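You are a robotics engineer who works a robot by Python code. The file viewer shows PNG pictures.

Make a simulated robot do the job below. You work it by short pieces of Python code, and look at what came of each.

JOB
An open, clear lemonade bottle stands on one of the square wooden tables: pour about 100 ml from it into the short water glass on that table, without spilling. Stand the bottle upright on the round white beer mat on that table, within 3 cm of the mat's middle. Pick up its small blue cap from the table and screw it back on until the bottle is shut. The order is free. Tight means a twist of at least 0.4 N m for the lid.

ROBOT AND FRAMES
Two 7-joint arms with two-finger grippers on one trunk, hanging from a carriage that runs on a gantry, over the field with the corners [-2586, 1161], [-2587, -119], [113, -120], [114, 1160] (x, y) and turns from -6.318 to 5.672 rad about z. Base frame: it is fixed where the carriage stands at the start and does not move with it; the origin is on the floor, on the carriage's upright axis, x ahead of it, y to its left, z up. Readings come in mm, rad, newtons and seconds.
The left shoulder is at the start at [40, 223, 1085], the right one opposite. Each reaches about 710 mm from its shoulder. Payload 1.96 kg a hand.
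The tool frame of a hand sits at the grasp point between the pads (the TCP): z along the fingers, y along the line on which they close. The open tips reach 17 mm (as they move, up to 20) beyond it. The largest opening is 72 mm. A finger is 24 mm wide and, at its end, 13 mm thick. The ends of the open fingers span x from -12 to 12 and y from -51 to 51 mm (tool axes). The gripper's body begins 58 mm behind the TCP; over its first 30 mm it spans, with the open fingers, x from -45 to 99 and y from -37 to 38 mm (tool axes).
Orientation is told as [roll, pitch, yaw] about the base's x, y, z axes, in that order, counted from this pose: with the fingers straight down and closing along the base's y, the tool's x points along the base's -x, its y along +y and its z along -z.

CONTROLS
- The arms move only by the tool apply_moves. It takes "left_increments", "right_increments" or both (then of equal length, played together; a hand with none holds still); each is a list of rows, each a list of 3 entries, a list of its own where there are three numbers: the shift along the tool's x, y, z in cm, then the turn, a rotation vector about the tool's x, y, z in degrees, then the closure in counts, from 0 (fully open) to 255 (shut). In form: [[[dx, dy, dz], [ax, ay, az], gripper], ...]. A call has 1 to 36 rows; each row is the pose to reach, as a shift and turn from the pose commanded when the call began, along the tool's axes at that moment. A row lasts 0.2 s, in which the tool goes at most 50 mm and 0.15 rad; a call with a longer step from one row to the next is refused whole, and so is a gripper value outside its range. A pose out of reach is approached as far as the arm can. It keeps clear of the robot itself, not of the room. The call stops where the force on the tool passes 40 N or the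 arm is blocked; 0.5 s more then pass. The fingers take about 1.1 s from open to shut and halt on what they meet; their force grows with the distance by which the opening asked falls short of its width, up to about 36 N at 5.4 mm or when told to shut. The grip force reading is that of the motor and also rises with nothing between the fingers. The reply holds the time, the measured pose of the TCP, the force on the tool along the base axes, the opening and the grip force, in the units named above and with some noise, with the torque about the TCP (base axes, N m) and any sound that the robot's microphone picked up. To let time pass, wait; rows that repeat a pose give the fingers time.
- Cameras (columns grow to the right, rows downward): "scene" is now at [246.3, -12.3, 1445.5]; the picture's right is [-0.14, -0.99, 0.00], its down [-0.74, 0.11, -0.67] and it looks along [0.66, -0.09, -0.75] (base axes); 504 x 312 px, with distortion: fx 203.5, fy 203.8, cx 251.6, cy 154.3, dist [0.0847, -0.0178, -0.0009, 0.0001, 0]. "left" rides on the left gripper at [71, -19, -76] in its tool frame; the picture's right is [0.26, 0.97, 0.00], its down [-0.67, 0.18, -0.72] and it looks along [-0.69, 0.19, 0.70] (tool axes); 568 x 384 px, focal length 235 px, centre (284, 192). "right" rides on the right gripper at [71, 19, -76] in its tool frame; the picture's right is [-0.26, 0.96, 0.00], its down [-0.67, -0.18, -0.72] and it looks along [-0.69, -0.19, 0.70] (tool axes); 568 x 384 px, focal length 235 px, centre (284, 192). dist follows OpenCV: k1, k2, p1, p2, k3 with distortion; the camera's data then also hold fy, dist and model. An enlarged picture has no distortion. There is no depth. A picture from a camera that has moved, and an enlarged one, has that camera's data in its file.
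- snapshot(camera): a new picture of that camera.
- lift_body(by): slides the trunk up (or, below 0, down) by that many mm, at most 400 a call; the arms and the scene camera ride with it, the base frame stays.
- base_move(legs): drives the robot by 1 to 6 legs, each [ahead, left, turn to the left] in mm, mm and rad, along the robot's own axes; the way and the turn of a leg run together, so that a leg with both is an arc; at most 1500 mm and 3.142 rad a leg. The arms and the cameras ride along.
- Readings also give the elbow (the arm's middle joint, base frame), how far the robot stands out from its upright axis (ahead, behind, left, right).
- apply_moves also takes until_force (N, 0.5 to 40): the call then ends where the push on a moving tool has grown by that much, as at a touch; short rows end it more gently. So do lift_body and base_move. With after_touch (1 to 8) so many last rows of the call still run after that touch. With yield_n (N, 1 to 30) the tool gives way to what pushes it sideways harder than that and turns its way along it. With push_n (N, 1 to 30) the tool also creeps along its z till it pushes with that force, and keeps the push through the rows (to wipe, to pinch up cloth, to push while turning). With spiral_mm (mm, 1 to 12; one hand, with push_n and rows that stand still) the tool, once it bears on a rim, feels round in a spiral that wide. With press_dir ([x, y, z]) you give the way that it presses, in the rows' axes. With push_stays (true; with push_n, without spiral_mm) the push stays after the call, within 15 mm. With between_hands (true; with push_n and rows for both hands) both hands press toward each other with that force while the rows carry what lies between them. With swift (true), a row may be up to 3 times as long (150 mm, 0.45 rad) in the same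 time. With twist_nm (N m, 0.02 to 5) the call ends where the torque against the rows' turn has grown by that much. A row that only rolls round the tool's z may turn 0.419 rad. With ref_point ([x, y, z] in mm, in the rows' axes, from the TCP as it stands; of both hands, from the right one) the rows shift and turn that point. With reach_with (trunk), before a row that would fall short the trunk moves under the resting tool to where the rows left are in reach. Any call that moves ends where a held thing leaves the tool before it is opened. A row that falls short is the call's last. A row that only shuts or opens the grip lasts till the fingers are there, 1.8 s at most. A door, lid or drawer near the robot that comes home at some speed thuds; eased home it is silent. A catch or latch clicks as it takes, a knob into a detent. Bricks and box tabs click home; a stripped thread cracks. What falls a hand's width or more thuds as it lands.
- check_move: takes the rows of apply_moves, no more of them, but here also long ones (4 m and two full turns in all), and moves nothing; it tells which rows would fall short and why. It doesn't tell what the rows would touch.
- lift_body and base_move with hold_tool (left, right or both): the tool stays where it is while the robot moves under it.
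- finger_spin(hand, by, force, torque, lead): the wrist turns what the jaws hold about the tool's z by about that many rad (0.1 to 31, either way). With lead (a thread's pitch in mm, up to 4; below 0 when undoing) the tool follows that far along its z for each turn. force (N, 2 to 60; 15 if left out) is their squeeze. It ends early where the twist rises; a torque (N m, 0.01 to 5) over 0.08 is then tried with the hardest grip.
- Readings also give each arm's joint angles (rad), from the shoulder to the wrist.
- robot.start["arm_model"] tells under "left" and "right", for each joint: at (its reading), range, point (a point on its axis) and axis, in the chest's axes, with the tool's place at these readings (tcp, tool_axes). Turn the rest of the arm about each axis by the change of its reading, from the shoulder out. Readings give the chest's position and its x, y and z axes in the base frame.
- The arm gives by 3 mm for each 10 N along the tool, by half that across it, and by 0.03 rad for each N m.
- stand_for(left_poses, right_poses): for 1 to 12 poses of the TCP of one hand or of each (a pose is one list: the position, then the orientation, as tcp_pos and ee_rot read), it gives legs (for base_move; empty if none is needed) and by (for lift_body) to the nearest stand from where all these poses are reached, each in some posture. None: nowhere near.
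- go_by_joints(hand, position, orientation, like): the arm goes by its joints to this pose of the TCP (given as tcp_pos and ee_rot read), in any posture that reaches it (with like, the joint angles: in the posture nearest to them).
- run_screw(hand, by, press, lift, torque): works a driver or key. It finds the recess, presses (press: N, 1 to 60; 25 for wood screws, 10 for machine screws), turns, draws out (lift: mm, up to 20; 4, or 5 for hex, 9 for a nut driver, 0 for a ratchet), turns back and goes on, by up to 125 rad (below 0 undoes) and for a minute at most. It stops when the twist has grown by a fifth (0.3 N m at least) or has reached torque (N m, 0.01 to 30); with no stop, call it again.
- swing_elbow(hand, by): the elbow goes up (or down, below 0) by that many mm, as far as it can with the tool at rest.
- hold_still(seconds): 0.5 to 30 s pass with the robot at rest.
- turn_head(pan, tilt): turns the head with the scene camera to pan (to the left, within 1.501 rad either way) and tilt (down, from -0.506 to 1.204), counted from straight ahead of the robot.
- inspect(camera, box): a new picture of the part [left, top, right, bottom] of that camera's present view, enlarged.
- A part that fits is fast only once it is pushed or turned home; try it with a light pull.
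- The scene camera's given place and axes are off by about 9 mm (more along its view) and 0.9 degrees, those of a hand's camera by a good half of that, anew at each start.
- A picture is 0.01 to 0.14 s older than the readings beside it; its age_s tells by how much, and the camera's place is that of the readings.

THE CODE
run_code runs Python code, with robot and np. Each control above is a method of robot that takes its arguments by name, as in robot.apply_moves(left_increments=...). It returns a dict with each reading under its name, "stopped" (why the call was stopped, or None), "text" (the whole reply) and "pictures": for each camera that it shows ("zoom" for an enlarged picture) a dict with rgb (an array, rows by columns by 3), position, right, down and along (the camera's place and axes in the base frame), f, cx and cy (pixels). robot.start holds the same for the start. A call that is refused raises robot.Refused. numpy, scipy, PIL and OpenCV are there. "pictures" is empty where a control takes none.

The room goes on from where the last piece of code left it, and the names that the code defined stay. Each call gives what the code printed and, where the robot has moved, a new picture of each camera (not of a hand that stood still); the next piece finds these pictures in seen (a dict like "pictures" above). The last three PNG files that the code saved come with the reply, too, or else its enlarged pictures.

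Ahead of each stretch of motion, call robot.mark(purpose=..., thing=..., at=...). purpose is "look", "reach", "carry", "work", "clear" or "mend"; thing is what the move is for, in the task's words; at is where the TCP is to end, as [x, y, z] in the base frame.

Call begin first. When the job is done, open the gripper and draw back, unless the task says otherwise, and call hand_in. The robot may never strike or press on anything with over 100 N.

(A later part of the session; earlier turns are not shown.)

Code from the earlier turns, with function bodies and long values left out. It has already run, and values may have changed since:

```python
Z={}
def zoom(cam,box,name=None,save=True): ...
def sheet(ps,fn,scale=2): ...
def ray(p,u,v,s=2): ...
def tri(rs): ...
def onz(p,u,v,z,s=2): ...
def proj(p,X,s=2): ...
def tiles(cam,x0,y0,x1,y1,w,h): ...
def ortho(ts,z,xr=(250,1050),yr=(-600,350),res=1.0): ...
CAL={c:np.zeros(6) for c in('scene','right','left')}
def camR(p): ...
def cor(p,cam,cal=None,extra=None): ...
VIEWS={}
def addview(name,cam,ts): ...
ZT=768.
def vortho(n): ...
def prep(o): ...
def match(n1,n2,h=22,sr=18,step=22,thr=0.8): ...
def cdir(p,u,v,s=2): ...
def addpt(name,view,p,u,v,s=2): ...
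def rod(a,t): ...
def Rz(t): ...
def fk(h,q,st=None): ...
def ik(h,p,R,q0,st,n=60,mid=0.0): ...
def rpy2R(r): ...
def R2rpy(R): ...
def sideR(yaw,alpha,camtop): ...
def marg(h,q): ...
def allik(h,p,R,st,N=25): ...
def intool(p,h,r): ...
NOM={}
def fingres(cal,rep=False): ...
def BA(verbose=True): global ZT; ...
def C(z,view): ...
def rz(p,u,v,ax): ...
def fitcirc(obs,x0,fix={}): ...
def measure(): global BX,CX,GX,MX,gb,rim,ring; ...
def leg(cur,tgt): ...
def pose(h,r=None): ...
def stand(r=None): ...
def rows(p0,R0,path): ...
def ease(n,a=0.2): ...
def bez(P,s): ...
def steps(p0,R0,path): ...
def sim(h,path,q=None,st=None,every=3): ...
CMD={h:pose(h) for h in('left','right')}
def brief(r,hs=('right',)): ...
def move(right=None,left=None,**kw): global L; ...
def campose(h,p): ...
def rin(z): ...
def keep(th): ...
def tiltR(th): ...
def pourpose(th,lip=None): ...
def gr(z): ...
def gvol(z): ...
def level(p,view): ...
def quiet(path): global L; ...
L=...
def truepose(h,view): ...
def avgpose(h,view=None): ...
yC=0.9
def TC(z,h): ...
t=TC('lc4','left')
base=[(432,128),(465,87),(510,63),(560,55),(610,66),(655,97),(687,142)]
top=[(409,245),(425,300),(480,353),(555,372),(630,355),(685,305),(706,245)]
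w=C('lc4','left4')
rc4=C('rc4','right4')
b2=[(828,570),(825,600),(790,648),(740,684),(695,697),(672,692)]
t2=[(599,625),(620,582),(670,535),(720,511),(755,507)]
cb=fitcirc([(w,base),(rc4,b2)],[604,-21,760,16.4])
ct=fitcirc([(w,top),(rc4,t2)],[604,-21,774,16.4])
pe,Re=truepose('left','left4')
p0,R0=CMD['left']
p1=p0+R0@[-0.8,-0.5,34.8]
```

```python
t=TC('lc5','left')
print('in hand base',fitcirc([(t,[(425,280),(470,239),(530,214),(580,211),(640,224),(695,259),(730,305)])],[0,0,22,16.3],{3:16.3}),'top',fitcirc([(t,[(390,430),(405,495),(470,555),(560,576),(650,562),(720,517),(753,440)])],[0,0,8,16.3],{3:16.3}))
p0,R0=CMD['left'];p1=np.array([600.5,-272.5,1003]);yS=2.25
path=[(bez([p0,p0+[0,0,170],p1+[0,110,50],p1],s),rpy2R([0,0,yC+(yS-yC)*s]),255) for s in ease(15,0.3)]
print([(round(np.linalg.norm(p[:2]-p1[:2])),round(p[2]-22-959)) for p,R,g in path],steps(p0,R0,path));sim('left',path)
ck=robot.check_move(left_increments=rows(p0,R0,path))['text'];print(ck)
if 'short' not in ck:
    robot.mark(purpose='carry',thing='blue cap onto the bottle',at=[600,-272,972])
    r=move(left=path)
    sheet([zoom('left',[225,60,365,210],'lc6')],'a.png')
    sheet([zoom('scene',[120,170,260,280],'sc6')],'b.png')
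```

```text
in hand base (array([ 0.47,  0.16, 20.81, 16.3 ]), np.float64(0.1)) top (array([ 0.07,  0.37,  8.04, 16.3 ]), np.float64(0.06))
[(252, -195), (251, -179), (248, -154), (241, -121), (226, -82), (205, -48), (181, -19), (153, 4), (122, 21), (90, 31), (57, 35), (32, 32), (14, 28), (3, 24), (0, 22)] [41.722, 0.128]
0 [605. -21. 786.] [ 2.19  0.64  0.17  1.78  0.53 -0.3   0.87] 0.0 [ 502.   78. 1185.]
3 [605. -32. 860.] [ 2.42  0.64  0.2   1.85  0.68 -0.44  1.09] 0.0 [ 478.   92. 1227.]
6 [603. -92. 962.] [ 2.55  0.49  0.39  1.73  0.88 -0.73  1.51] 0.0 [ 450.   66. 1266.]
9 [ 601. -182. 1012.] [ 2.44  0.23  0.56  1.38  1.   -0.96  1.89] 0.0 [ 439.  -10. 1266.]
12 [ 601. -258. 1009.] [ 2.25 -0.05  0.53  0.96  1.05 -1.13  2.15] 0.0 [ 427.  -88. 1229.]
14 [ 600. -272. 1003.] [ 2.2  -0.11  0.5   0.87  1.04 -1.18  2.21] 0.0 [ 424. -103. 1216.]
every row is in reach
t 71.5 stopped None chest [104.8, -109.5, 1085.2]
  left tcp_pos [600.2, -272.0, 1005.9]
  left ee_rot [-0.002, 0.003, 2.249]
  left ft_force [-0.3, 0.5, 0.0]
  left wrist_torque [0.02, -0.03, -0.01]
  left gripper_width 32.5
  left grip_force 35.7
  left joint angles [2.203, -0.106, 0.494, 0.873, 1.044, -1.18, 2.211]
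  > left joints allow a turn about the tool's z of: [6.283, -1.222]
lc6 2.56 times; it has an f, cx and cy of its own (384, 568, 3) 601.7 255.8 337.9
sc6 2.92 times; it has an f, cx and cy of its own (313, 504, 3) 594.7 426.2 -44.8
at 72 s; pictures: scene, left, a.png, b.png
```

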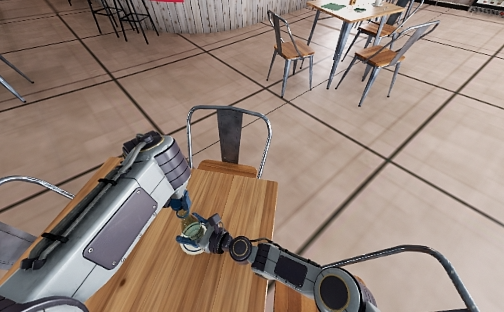

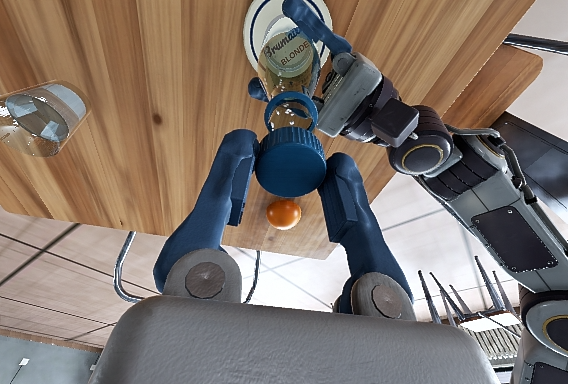

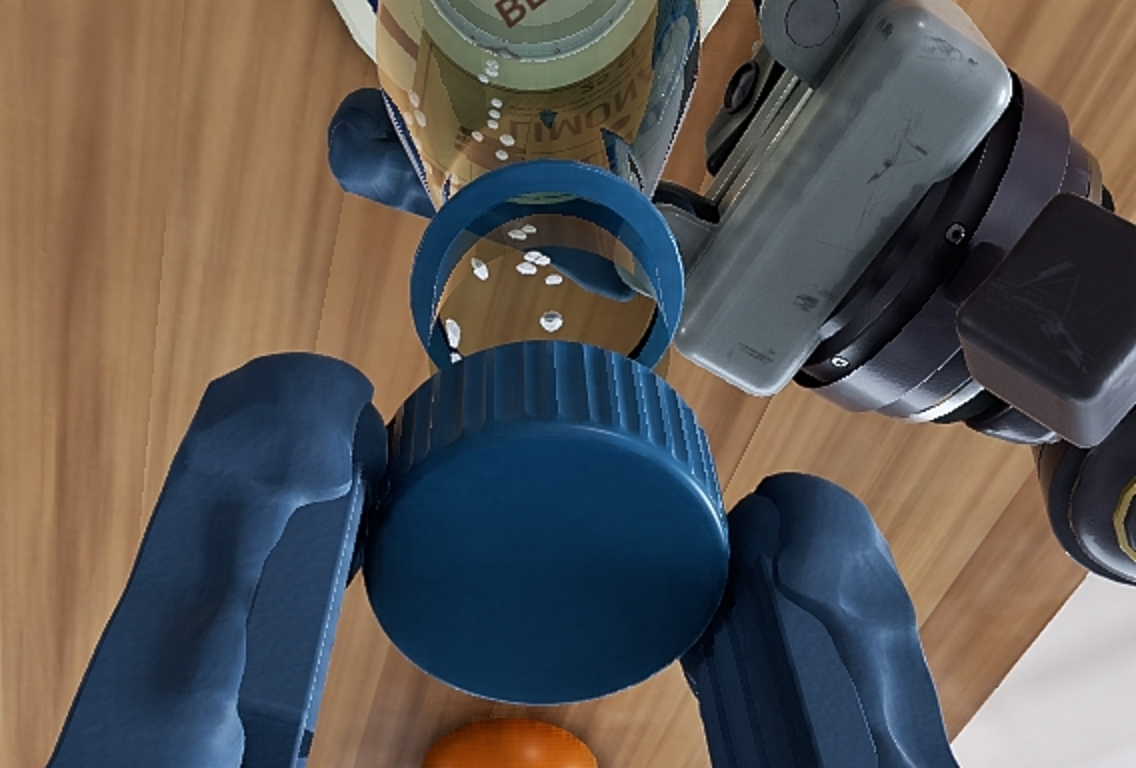

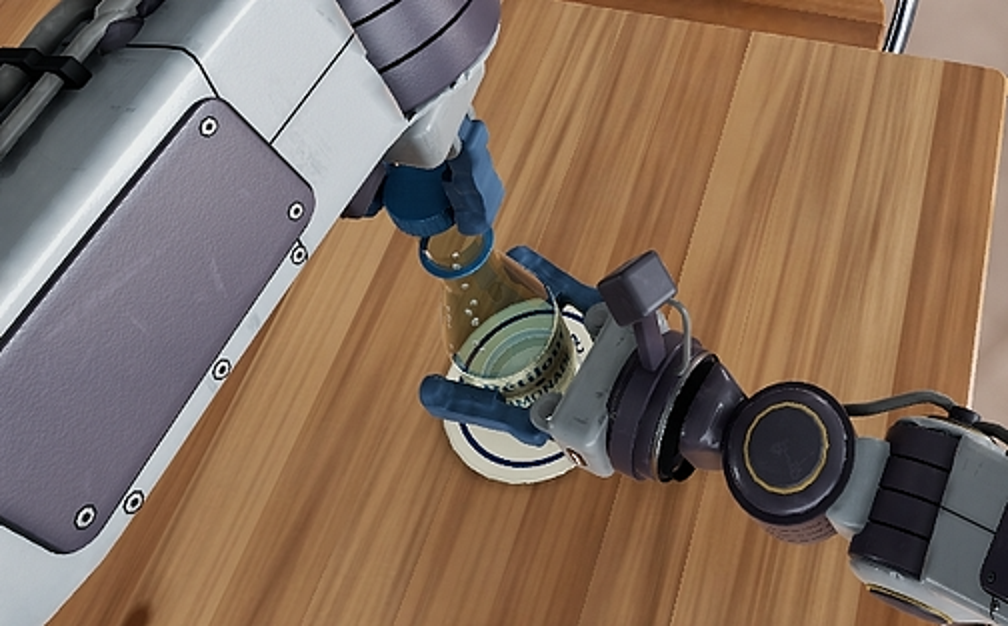

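```python
addview('left6','left',tiles('left',0,0,540,250,190,128));addview('scene6','scene',tiles('scene',160,165,290,312,126,78))
for a,b in(('right1','left6'),('scene0','left6'),('right1','scene6')):match(a,b,sr=6,h=18,step=20,thr=0.75)
BA(False);print(ZT)
sheet([zoom('left',[250,82,335,142],'ln6')],'a.png')
sheet([zoom('scene',[160,190,210,228],'sn6')],'b.png')
sheet([zoom('left',[225,0,355,100],'lm6')],'c.png')
```

```text
right1 left6 198
scene0 left6 99
right1 scene6 106
760.446386457539
ln6 6.40 times; it has an f, cx and cy of its own (384, 568, 3) 1504.2 229.6 704.0
sn6 8.31 times; it has an f, cx and cy of its own (313, 504, 3) 1692.1 796.9 -291.4
lm6 3.84 times; it has an f, cx and cy of its own (384, 568, 3) 902.5 261.0 737.3
at 72 s; pictures: a.png, b.png, c.png
```

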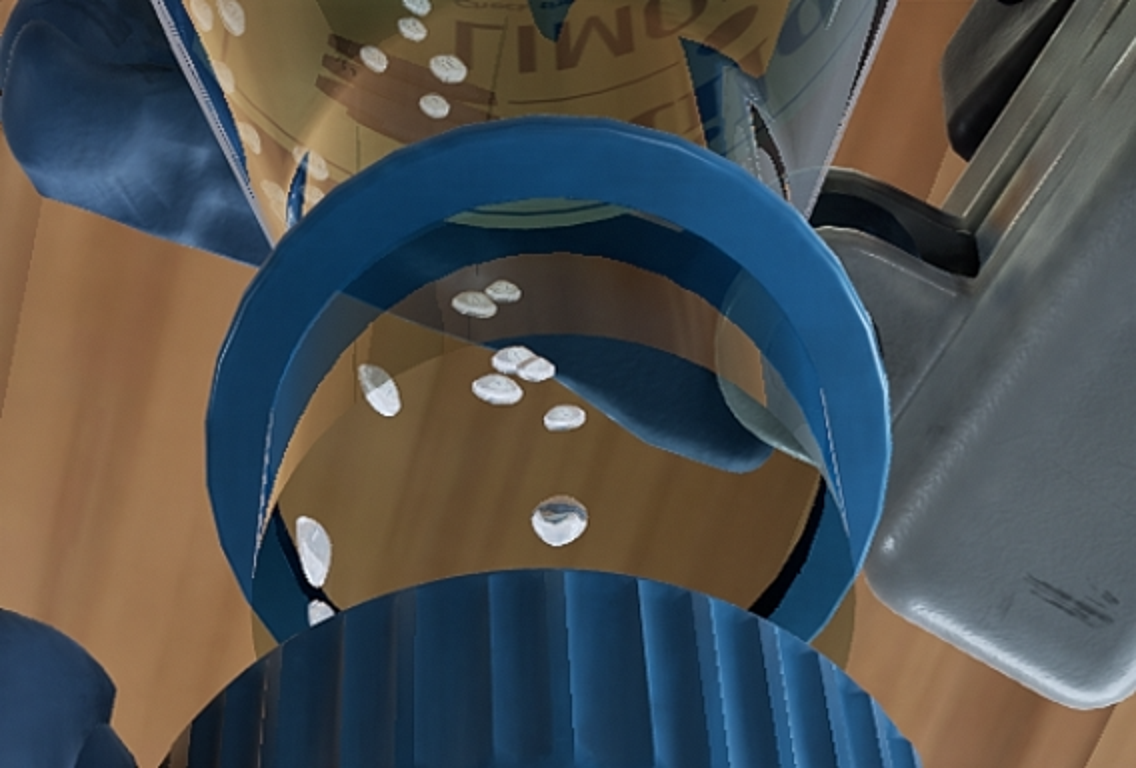

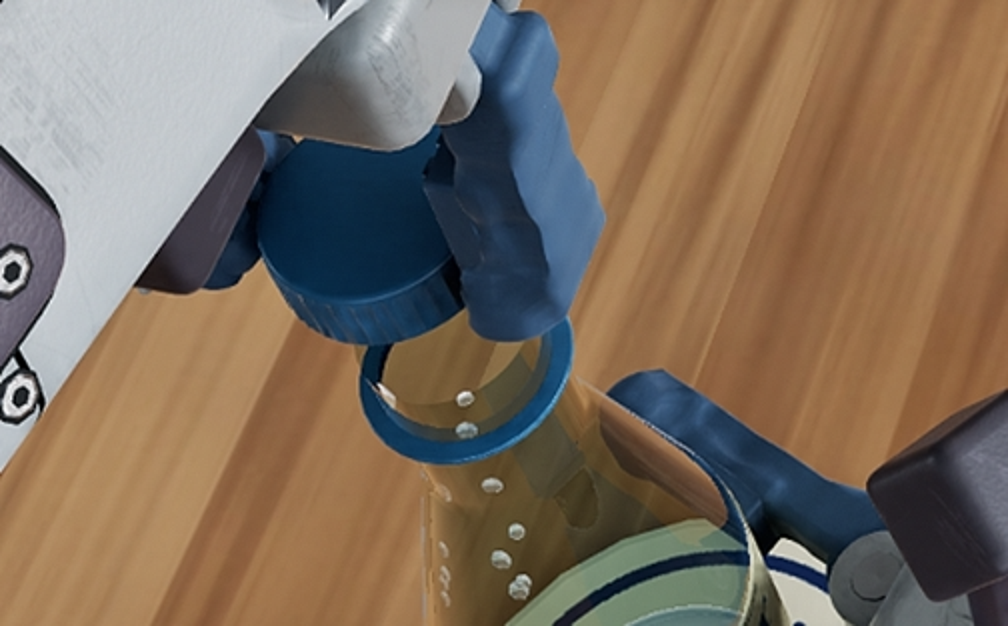

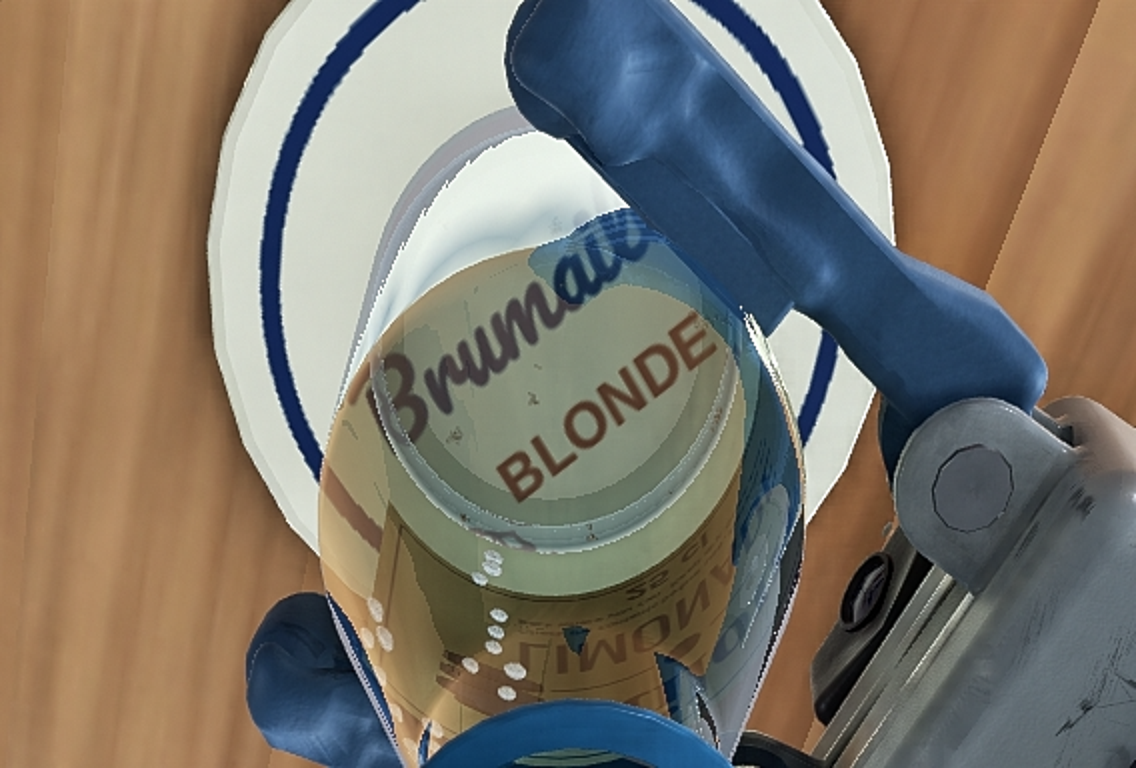

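```python
ln,sn,lc=C('ln6','left6'),C('sn6','scene6'),C('lc6','left6')
pe,Re=truepose('left','left6');print(pe,R2rpy(Re)*100)
def show(n,f):print(n,f[0],f[1],'tool',Re.T@(f[0][:3]-pe))
ringL=[(205,450),(222,345),(270,255),(340,183),(430,135),(545,115),(680,140),(780,200),(855,292),(890,420)]
ringS=[(360,385),(378,437),(410,459),(450,466),(500,453),(545,420),(570,375)]
show('ring low',fitcirc([(ln,ringL),(sn,ringS)],[600,-272,945,16.5]))
show('ring low L',fitcirc([(ln,ringL)],[600,-272,945,16.5],{3:16.4}))
moL=[(251,610),(285,485),(360,400),(450,350),(560,334),(680,362),(770,425),(825,495),(855,620)]
moS=[(355,350),(380,390),(430,405),(490,385),(522,345)]
show('mouth',fitcirc([(ln,moL),(sn,moS)],[600,-272,959,13.6]))
show('mouth L',fitcirc([(ln,moL)],[600,-272,959,13.6],{3:13.6}))
cbL=[(190,722),(280,647),(400,591),(540,568),(680,585),(800,640),(900,735)]
cbS=[(300,318),(335,339),(375,346),(420,337),(460,314)]
show('cap base',fitcirc([(ln,cbL),(sn,cbS)],[600,-272,984,16.3],{3:16.3}))
ctL=[(364,560),(380,625),(445,684),(535,705),(625,690),(695,645),(728,570)]
ctS=[(257,225),(268,182),(298,144),(275,275),(350,301),(420,281)]
show('cap top',fitcirc([(lc,ctL),(sn,ctS)],[600,-272,998,16.3]))
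lm=C('lm6','left6')
show('bottle base',fitcirc([(lm,[(385,235),(410,182),(450,138),(510,106)])],[602,-273,762,27.6],{2:ZT+2,3:27.6}))
show('mat',fitcirc([(lm,[(270,280),(290,140),(350,45),(315,470),(822,160),(815,420),(750,30)])],[602,-273,762,43],{2:ZT+2}))
```

```text
[ 600.91 -271.53 1005.25] [ -0.07   0.07 224.83]
ring low [ 600.59 -273.03  944.93   16.51] 0.08 tool [ 0.93  1.23 60.32]
ring low L [ 601.06 -273.27  946.05   16.4 ] 0.06 tool [ 1.41  1.01 59.19]
mouth [ 600.53 -272.9   959.86   13.41] 0.17 tool [ 0.8   1.18 45.39]
mouth L [ 600.17 -272.56  959.33   13.6 ] 0.13 tool [ 0.31  1.26 45.92]
cap base [ 601.42 -272.37  985.03   16.3 ] 0.12 tool [ 0.96  0.14 20.21]
cap top [ 601.49 -272.36  998.51   16.15] 0.1 tool [1.   0.07 6.73]
bottle base [ 601.19 -273.58  762.45   27.6 ] 0.04 tool [  1.59   1.23 242.8 ]
mat [ 602.07 -274.2   762.45   43.4 ] 0.29 tool [  2.63   0.94 242.8 ]
at 72 s; pictures: none, as the robot has not moved
```

```python
p0,R0=CMD['left'];CT=np.array([0.5,0.15,0])
def capped(d,a):
    R=R0@Rz(a);return (p0+R0@(np.array(d)+CT)-R@CT,R,255)
robot.mark(purpose='carry',thing='blue cap onto the bottle',at=[601,-273,973])
path=[capped([-0.1*min(1,1.5*s),1.1*min(1,1.5*s),21*s],-0.5*s) for s in ease(6,0.35)]
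r=move(left=path)
if not r['stopped']:
    r=move(left=[capped([-0.1,1.1,21+1.5*i],-0.5) for i in range(1,13)],until_force=4)
sheet([zoom('left',[225,90,365,210],'lc7')],'a.png')
sheet([zoom('scene',[155,190,215,235],'sn7')],'b.png')
```

```text
t 73.1 stopped None chest [104.7, -109.5, 1085.2]
  left tcp_pos [599.6, -272.0, 984.0]
  left ee_rot [-0.001, -0.004, 2.748]
  left ft_force [0.1, -0.1, -0.1]
  left wrist_torque [0.02, 0.01, 0.03]
  left gripper_width 32.5
  left grip_force 36.2
  left joint angles [2.098, -0.108, 0.597, 0.761, 1.243, -1.089, 2.545]
  > left joints allow a turn about the tool's z of: [6.283, -0.698]
t 75.6 stopped stopped in row 10 (left hand): the force on the tool changed by as much as was asked; the commanded pose now lies on the row's line, as far along as the tool got chest [104.7, -109.5, 1085.1]
  left tcp_pos [599.3, -274.7, 973.2]
  left ee_rot [0.0, -0.004, 2.748]
  left ft_force [-0.7, -0.9, -0.2]
  left wrist_torque [-0.07, 0.04, 0.03]
  left gripper_width 32.5
  left grip_force 35.6
  left joint angles [2.079, -0.089, 0.642, 0.775, 1.251, -1.035, 2.55]
  > left joints allow a turn about the tool's z of: [6.283, -0.698]
  > stopped in row 10 (left hand): the force on the tool changed by as much as was asked; the commanded pose now lies on the row's line, as far along as the tool got
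lc7 3.20 times; it has an f, cx and cy of its own (384, 568, 3) 752.1 248.8 326.4
sn7 7.04 times; it has an f, cx and cy of its own (313, 504, 3) 1432.3 712.4 -246.7
at 76 s; pictures: scene, left, a.png, b.png
```

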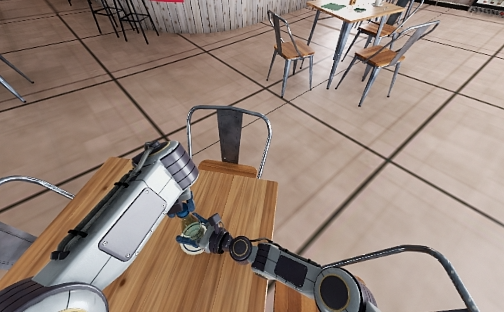

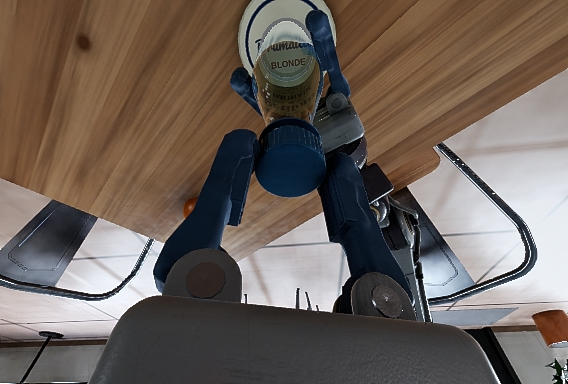

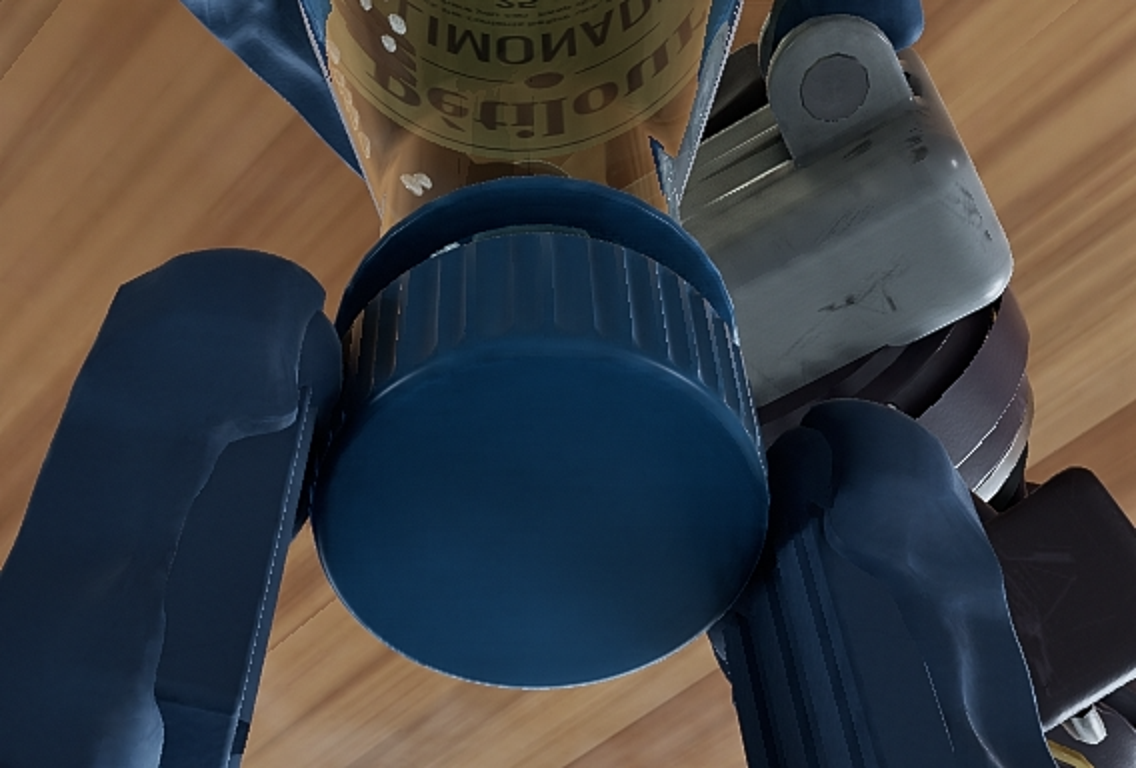

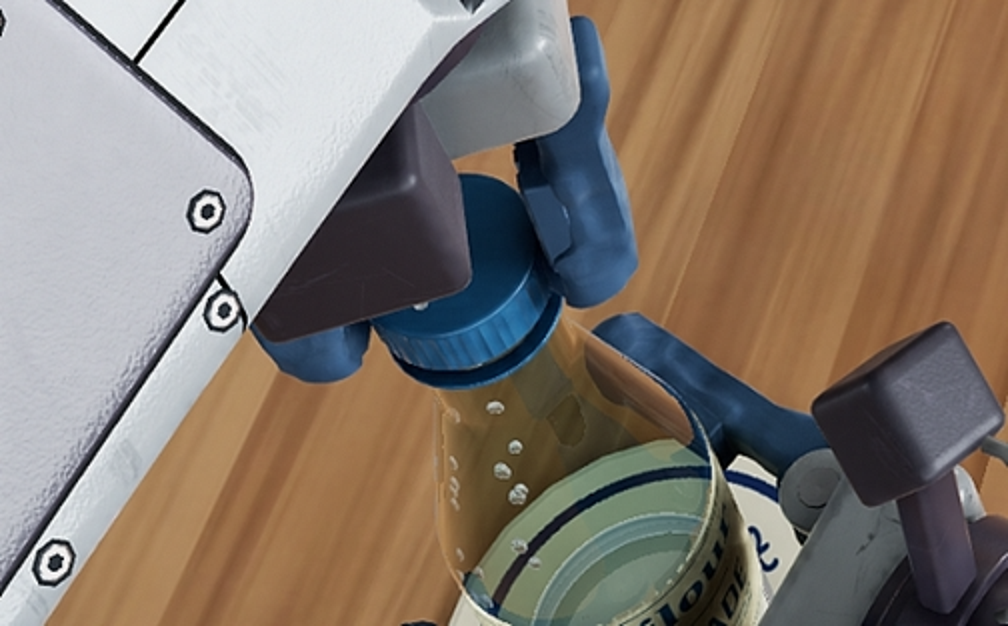

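```python
t=TC('lc7','left')
print('ring',fitcirc([(t,[(335,325),(365,258),(420,208),(480,183),(540,175),(610,188),(680,227),(722,278)])],[0,0,28,16.5],{3:16.5}),'cap',fitcirc([(t,[(350,328),(400,275),(470,241),(540,232),(620,247),(690,285),(730,335)])],[0,0,21,16.3],{3:16.3}))
rw=[[[0,0,0],[0,0,float(np.degrees(5.45*s))],255] for s in ease(34,0.06)]
ck=robot.check_move(left_increments=rw)['text'];print(ck)
if 'short' not in ck:
    robot.mark(purpose='work',thing='screw the blue cap onto the bottle',at=[600,-273,969])
    r=robot.apply_moves(left_increments=rw,push_n=5,twist_nm=0.5);L={**L,**r};brief(L,('left','right'))
    sheet([zoom('left',[225,90,365,210],'lc8')],'a.png')
    sheet([zoom('scene',[155,190,215,235],'sn8')],'b.png')
```

```text
ring (array([ 0.76,  0.06, 28.5 , 16.5 ]), np.float64(0.05)) cap (array([ 0.97, -0.07, 20.17, 16.3 ]), np.float64(0.05))
every row is in reach
t 82.4 stopped stopped in row 30 (left hand): the torque grew by the amount asked; the commanded pose is now the measured one chest [104.7, -109.4, 1085.0]
  left tcp_pos [599.4, -274.5, 969.9]
  left ee_rot [0.003, 0.001, -2.062]
  left ft_force [0.1, 0.6, -0.1]
  left wrist_torque [0.03, 0.01, -0.44]
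  left gripper_width 32.1
  left grip_force 36.0
  left joint angles [2.264, -0.22, -0.166, 1.103, -0.607, -1.091, -0.862]
  right tcp_pos [604.5, -272.1, 832.4]
  right ee_rot [-0.043, 1.486, -2.729]
  right ft_force [0.7, 0.0, -1.4]
  right wrist_torque [0.03, 0.01, 0.46]
  right gripper_width 59.5
  right grip_force 30.0
  right joint angles [1.232, -0.058, 0.906, 0.874, -0.62, 0.04, 1.688]
  > left joints allow a turn about the tool's z of: [2.793, -5.411]
  > stopped in row 30 (left hand): the torque grew by the amount asked; the commanded pose is now the measured one
lc8 3.20 times; it has an f, cx and cy of its own (384, 568, 3) 752.1 248.8 326.4
sn8 7.04 times; it has an f, cx and cy of its own (313, 504, 3) 1432.3 712.4 -246.7
at 82 s; pictures: scene, left, a.png, b.png
```

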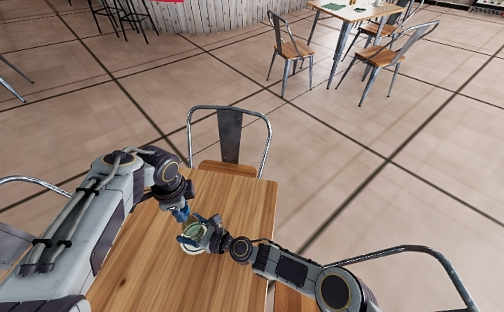

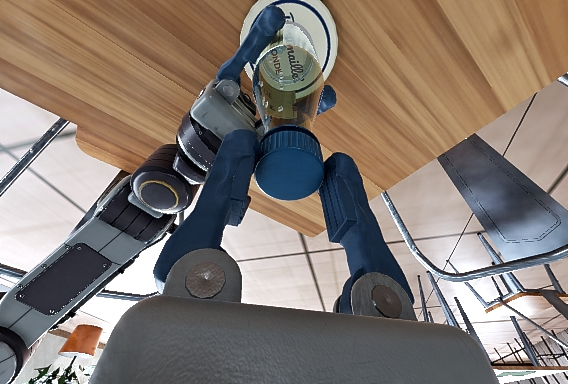

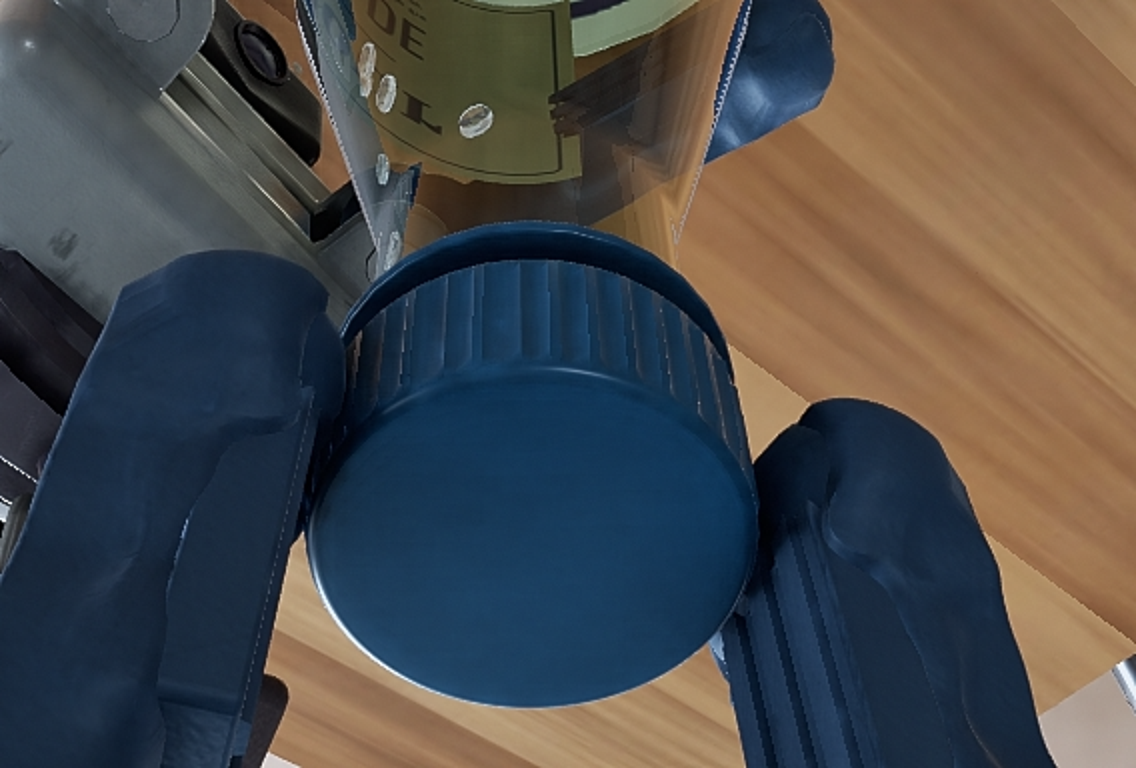

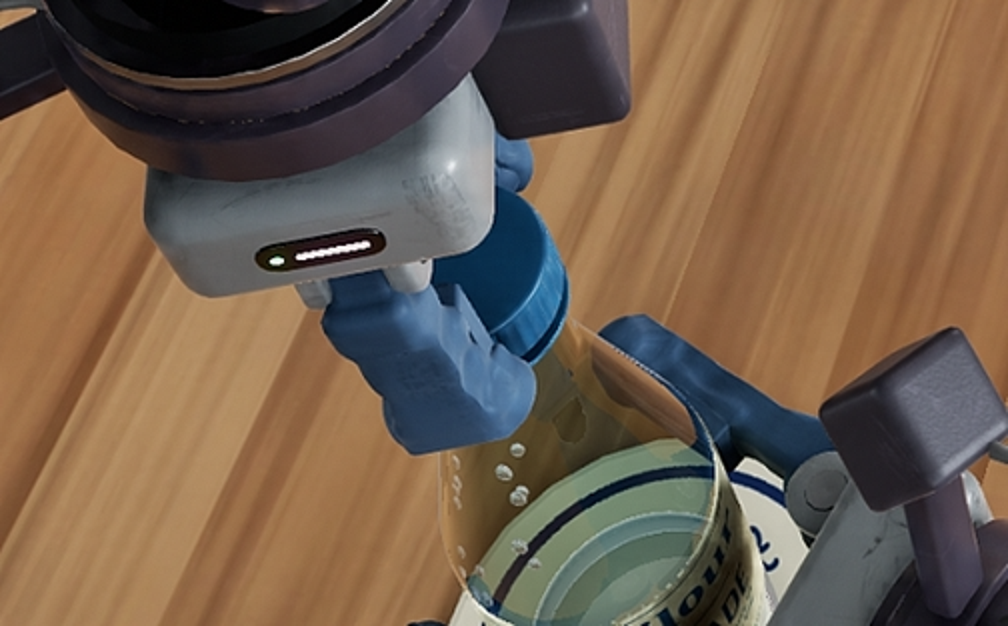

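```python
t=TC('lc8','left')
print('ring',fitcirc([(t,[(342,328),(390,268),(460,232),(530,220),(600,230),(665,262),(715,315)])],[0,0,28,16.5],{3:16.5}),'cap',fitcirc([(t,[(358,330),(410,288),(475,263),(535,259),(620,275),(680,310),(720,355)])],[0,0,21,16.3],{3:16.3}),'top',fitcirc([(t,[(306,540),(325,615),(410,681),(525,708),(640,689),(725,630),(759,540)])],[0,0,7,16.3],{3:16.3}))
r=robot.apply_moves(left_increments=[[[0,0,0],[0,0,2.0*i],255] for i in range(1,9)],twist_nm=0.17);L={**L,**r};brief(L,('left','right'))
sheet([zoom('left',[225,90,365,210],'lc9')],'a.png')
sheet([zoom('right',[130,0,400,305],'rb9')],'b.png')
```

```text
ring (array([-1.19,  0.2 , 25.37, 16.5 ]), np.float64(0.04)) cap (array([-0.06, -0.46, 18.17, 16.3 ]), np.float64(0.05)) top (array([-0.4 , -0.11,  5.99, 16.3 ]), np.float64(0.16))
t 83.6 stopped stopped in row 4 (left hand): the torque grew by the amount asked; the commanded pose is now the measured one chest [104.8, -109.6, 1085.2]
  left tcp_pos [600.6, -274.0, 969.3]
  left ee_rot [0.003, -0.003, -2.109]
  left ft_force [0.3, 0.4, -0.3]
  left wrist_torque [0.03, -0.02, -0.16]
  left gripper_width 32.1
  left grip_force 36.0
  left joint angles [2.26, -0.218, -0.175, 1.1, -0.627, -1.087, -0.894]
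  right tcp_pos [604.5, -272.3, 832.3]
  right ee_rot [-0.019, 1.482, -2.739]
  right ft_force [-0.4, 0.2, 0.2]
  right wrist_torque [-0.01, -0.06, 0.14]
  right gripper_width 59.5
  right grip_force 30.5
  right joint angles [1.237, -0.052, 0.909, 0.908, -0.609, 0.093, 1.674]
  > left joints allow a turn about the tool's z of: [2.793, -5.411]
  > stopped in row 4 (left hand): the torque grew by the amount asked; the commanded pose is now the measured one
lc9 3.20 times; it has an f, cx and cy of its own (384, 568, 3) 752.1 248.8 326.4
rb9 1.26 times; it has an f, cx and cy of its own (384, 568, 3) 295.9 307.9 241.7
at 84 s; pictures: scene, a.png, b.png
```

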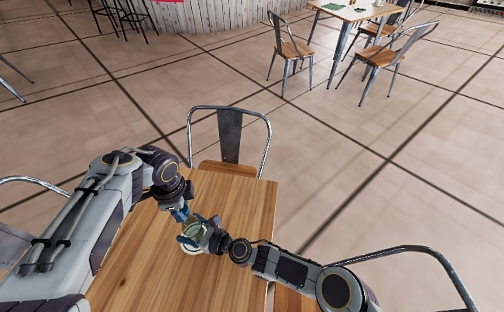

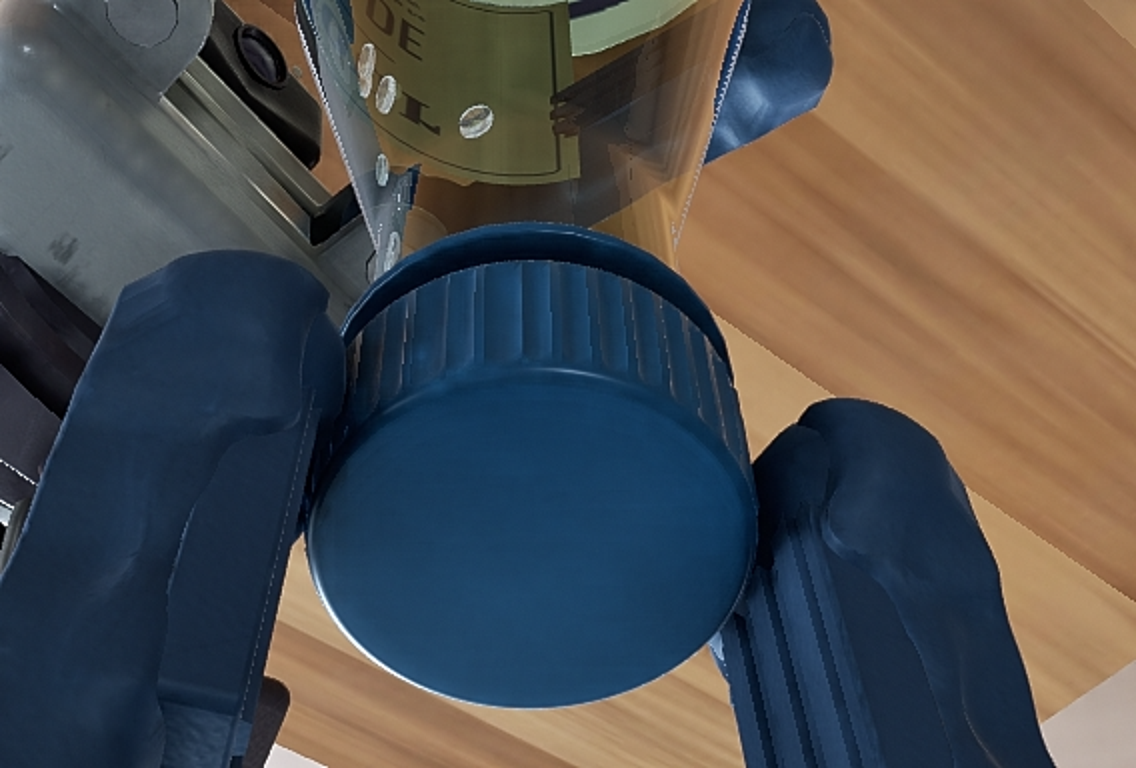

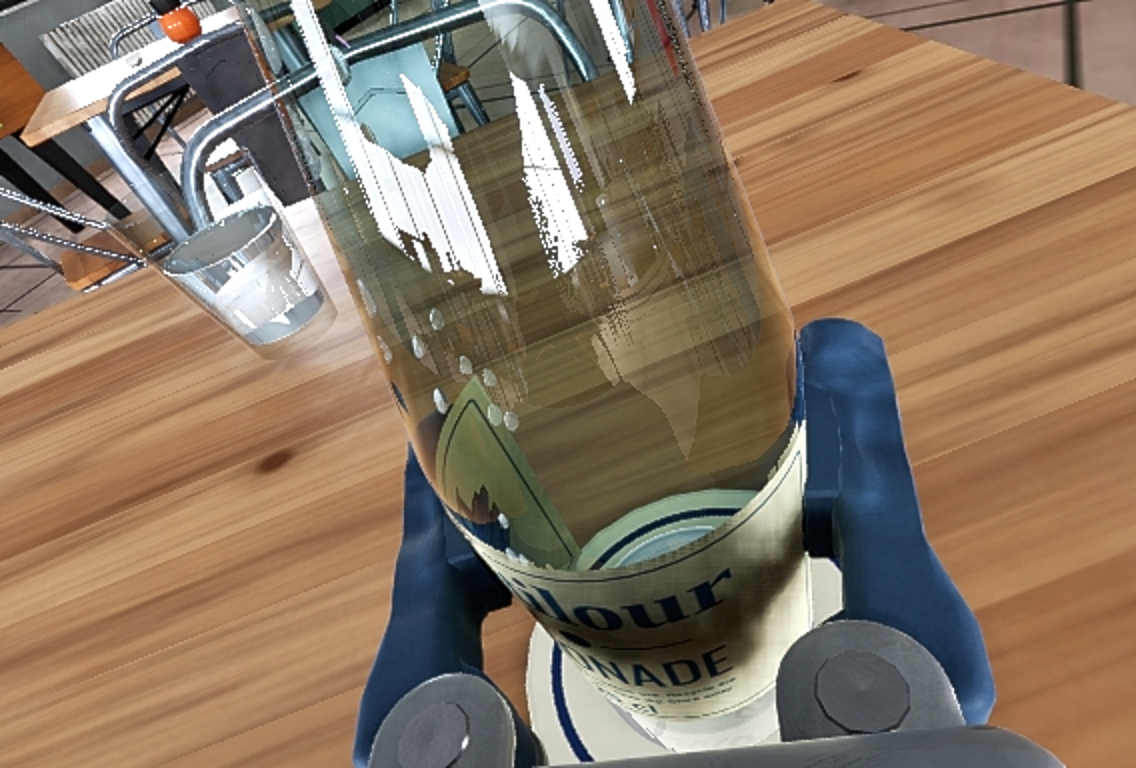

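```python
r=robot.apply_moves(left_increments=[[[0,0,0],[0,0,2.0*i],255] for i in range(1,16)],twist_nm=0.45);L={**L,**r};brief(L,('left','right'))
sheet([zoom('left',[225,90,365,210],'lc10')],'a.png')
```

```text
t 84.8 stopped stopped in row 4 (left hand): the torque grew by the amount asked; the commanded pose is now the measured one chest [104.8, -109.6, 1085.1]
  left tcp_pos [600.8, -274.0, 969.3]
  left ee_rot [0.001, -0.006, -2.158]
  left ft_force [0.8, 1.6, 0.4]
  left wrist_torque [0.03, -0.03, -0.23]
  left gripper_width 32.1
  left grip_force 35.7
  left joint angles [2.257, -0.22, -0.183, 1.093, -0.648, -1.087, -0.932]
  right tcp_pos [605.0, -271.7, 832.3]
  right ee_rot [-0.002, 1.481, -2.741]
  right ft_force [-0.3, -1.6, -0.2]
  right wrist_torque [0.06, -0.04, 0.2]
  right gripper_width 58.9
  right grip_force 29.8
  right joint angles [1.241, -0.049, 0.911, 0.929, -0.607, 0.127, 1.663]
  > left joints allow a turn about the tool's z of: [2.793, -5.585]
  > stopped in row 4 (left hand): the torque grew by the amount asked; the commanded pose is now the measured one
lc10 3.20 times; it has an f, cx and cy of its own (384, 568, 3) 752.1 248.8 326.4
at 85 s; pictures: scene, a.png
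```

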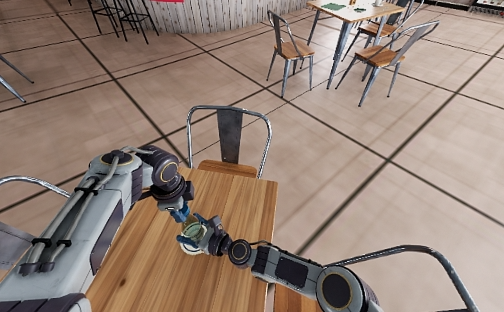

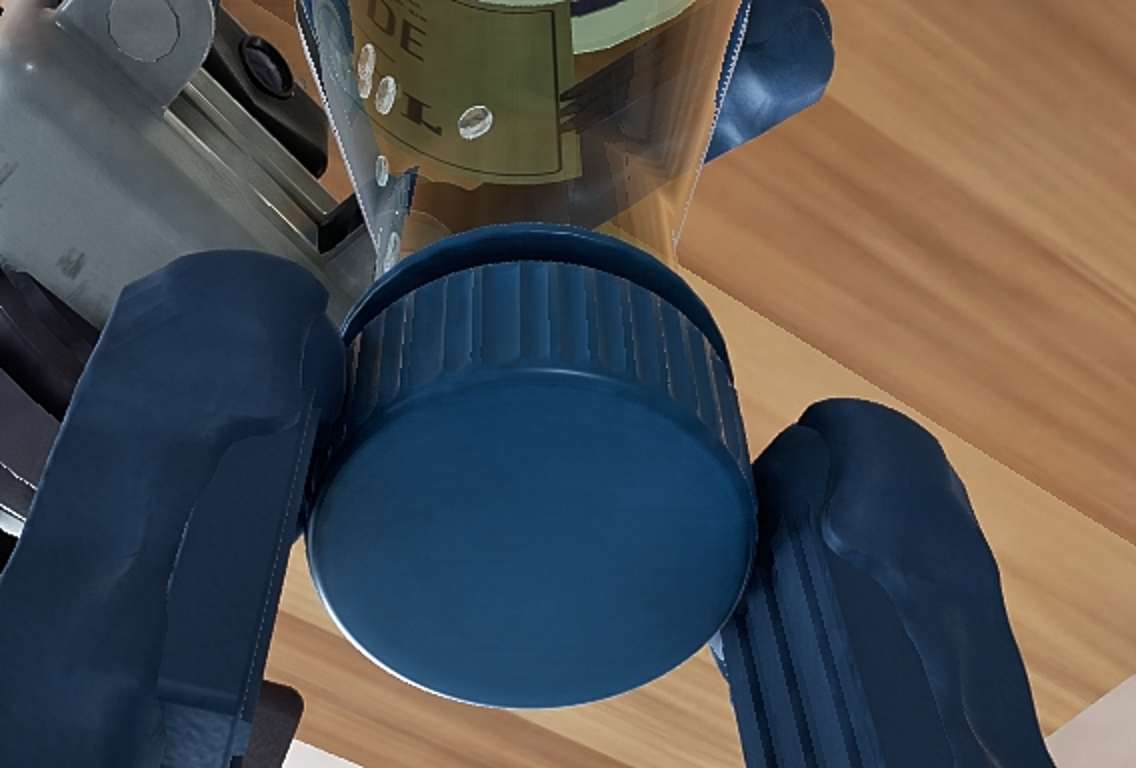

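```python
CMD={h:pose(h) for h in('left','right')}
pl0,Rl0=CMD['left'];pr0,Rr0=CMD['right']
pl1=pl0+[-95,85,130];pr1=pr0-Rr0[:,2]*125+[0,0,45]
robot.mark(purpose='clear',thing='blue cap and lemonade bottle',at=pl1.round().tolist())
r=move(left=[(pl0,Rl0,50)])
SL=np.r_[ease(10,0.35),1,1];SR=np.r_[0,0,0,0,ease(8,0.4)]
lp_=[(bez([pl0,pl0+[0,0,70],pl0+[-10,10,115],pl1],s),Rl0,0) for s in SL]
rp=[(bez([pr0,pr0-Rr0[:,2]*60,pr0-Rr0[:,2]*100,pr1],s),Rr0,0) for s in SR]
ck=robot.check_move(right_increments=rows(pr0,Rr0,rp),left_increments=rows(pl0,Rl0,lp_))['text'];print(ck)
if 'short' not in ck and L['left_gripper_width']>45:
    r=move(left=lp_,right=rp)
```

```text
t 85.7 stopped None chest [104.6, -109.5, 1085.2]
  left tcp_pos [600.7, -274.0, 969.3]
  left ee_rot [0.001, -0.007, -2.14]
  left ft_force [0.0, -0.2, 0.2]
  left wrist_torque [-0.01, -0.02, 0.01]
  left gripper_width 57.7
  left grip_force 0.1
  left joint angles [2.257, -0.218, -0.18, 1.094, -0.641, -1.087, -0.918]
  > left_mean force: [0.09, 0.14, -0.07]
  > right_mean force: [-0.15, -0.51, -0.64]
  > left joints allow a turn about the tool's z of: [2.793, -5.585]
every row is in reach
t 88.5 stopped None chest [104.6, -109.6, 1085.2]
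  right tcp_pos [489.8, -320.0, 887.8]
  right ee_rot [0.0, 1.477, -2.744]
  right ft_force [0.7, 0.4, 0.5]
  right wrist_torque [0.04, -0.01, -0.01]
  right gripper_width 72.1
  right grip_force 0.1
  right joint angles [1.538, 0.408, 0.763, 1.77, -0.768, 0.325, 1.415]
  left tcp_pos [503.4, -190.4, 1098.4]
  left ee_rot [0.001, -0.007, -2.14]
  left ft_force [0.1, 0.6, -0.3]
  left wrist_torque [0.04, 0.02, 0.01]
  left gripper_width 71.6
  left grip_force 0.1
  left joint angles [2.906, -0.253, -0.18, 1.648, -0.836, -1.175, -0.881]
  > left joints allow a turn about the tool's z of: [0.524, -5.061]
  > right joints allow a turn about the tool's z of: [2.443, -4.887]
at 89 s; pictures: scene, right, left
```

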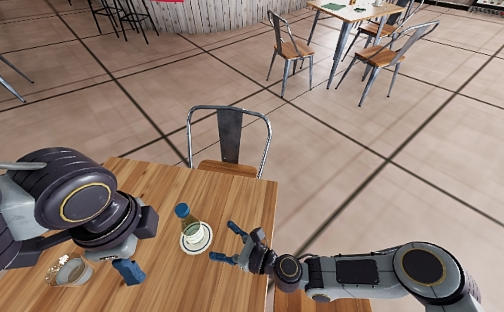

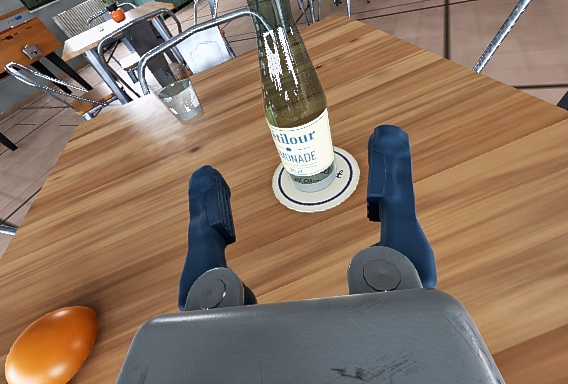

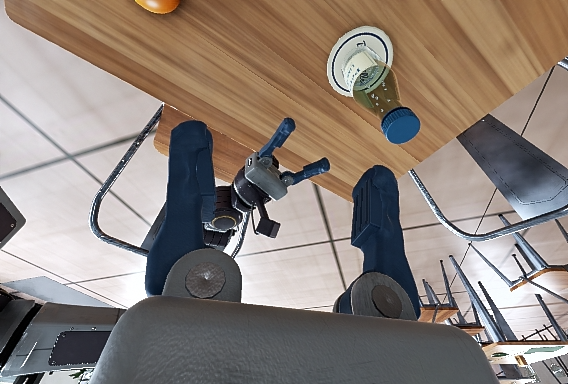

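```python
sheet([zoom('left',[320,20,440,150],'lz')],'a.png')
sheet([zoom('right',[255,110,375,218],'rz')],'b.png')
sheet([zoom('right',[135,60,235,135],'rgz')],'c.png')
```

```text
lz 2.95 times; it has an f, cx and cy of its own (384, 568, 3) 694.3 0.4 508.1
rz 3.56 times; it has an f, cx and cy of its own (384, 568, 3) 835.7 173.8 291.6
rgz 5.12 times; it has an f, cx and cy of its own (384, 568, 3) 1203.4 790.9 675.8
at 89 s; pictures: a.png, b.png, c.png
```

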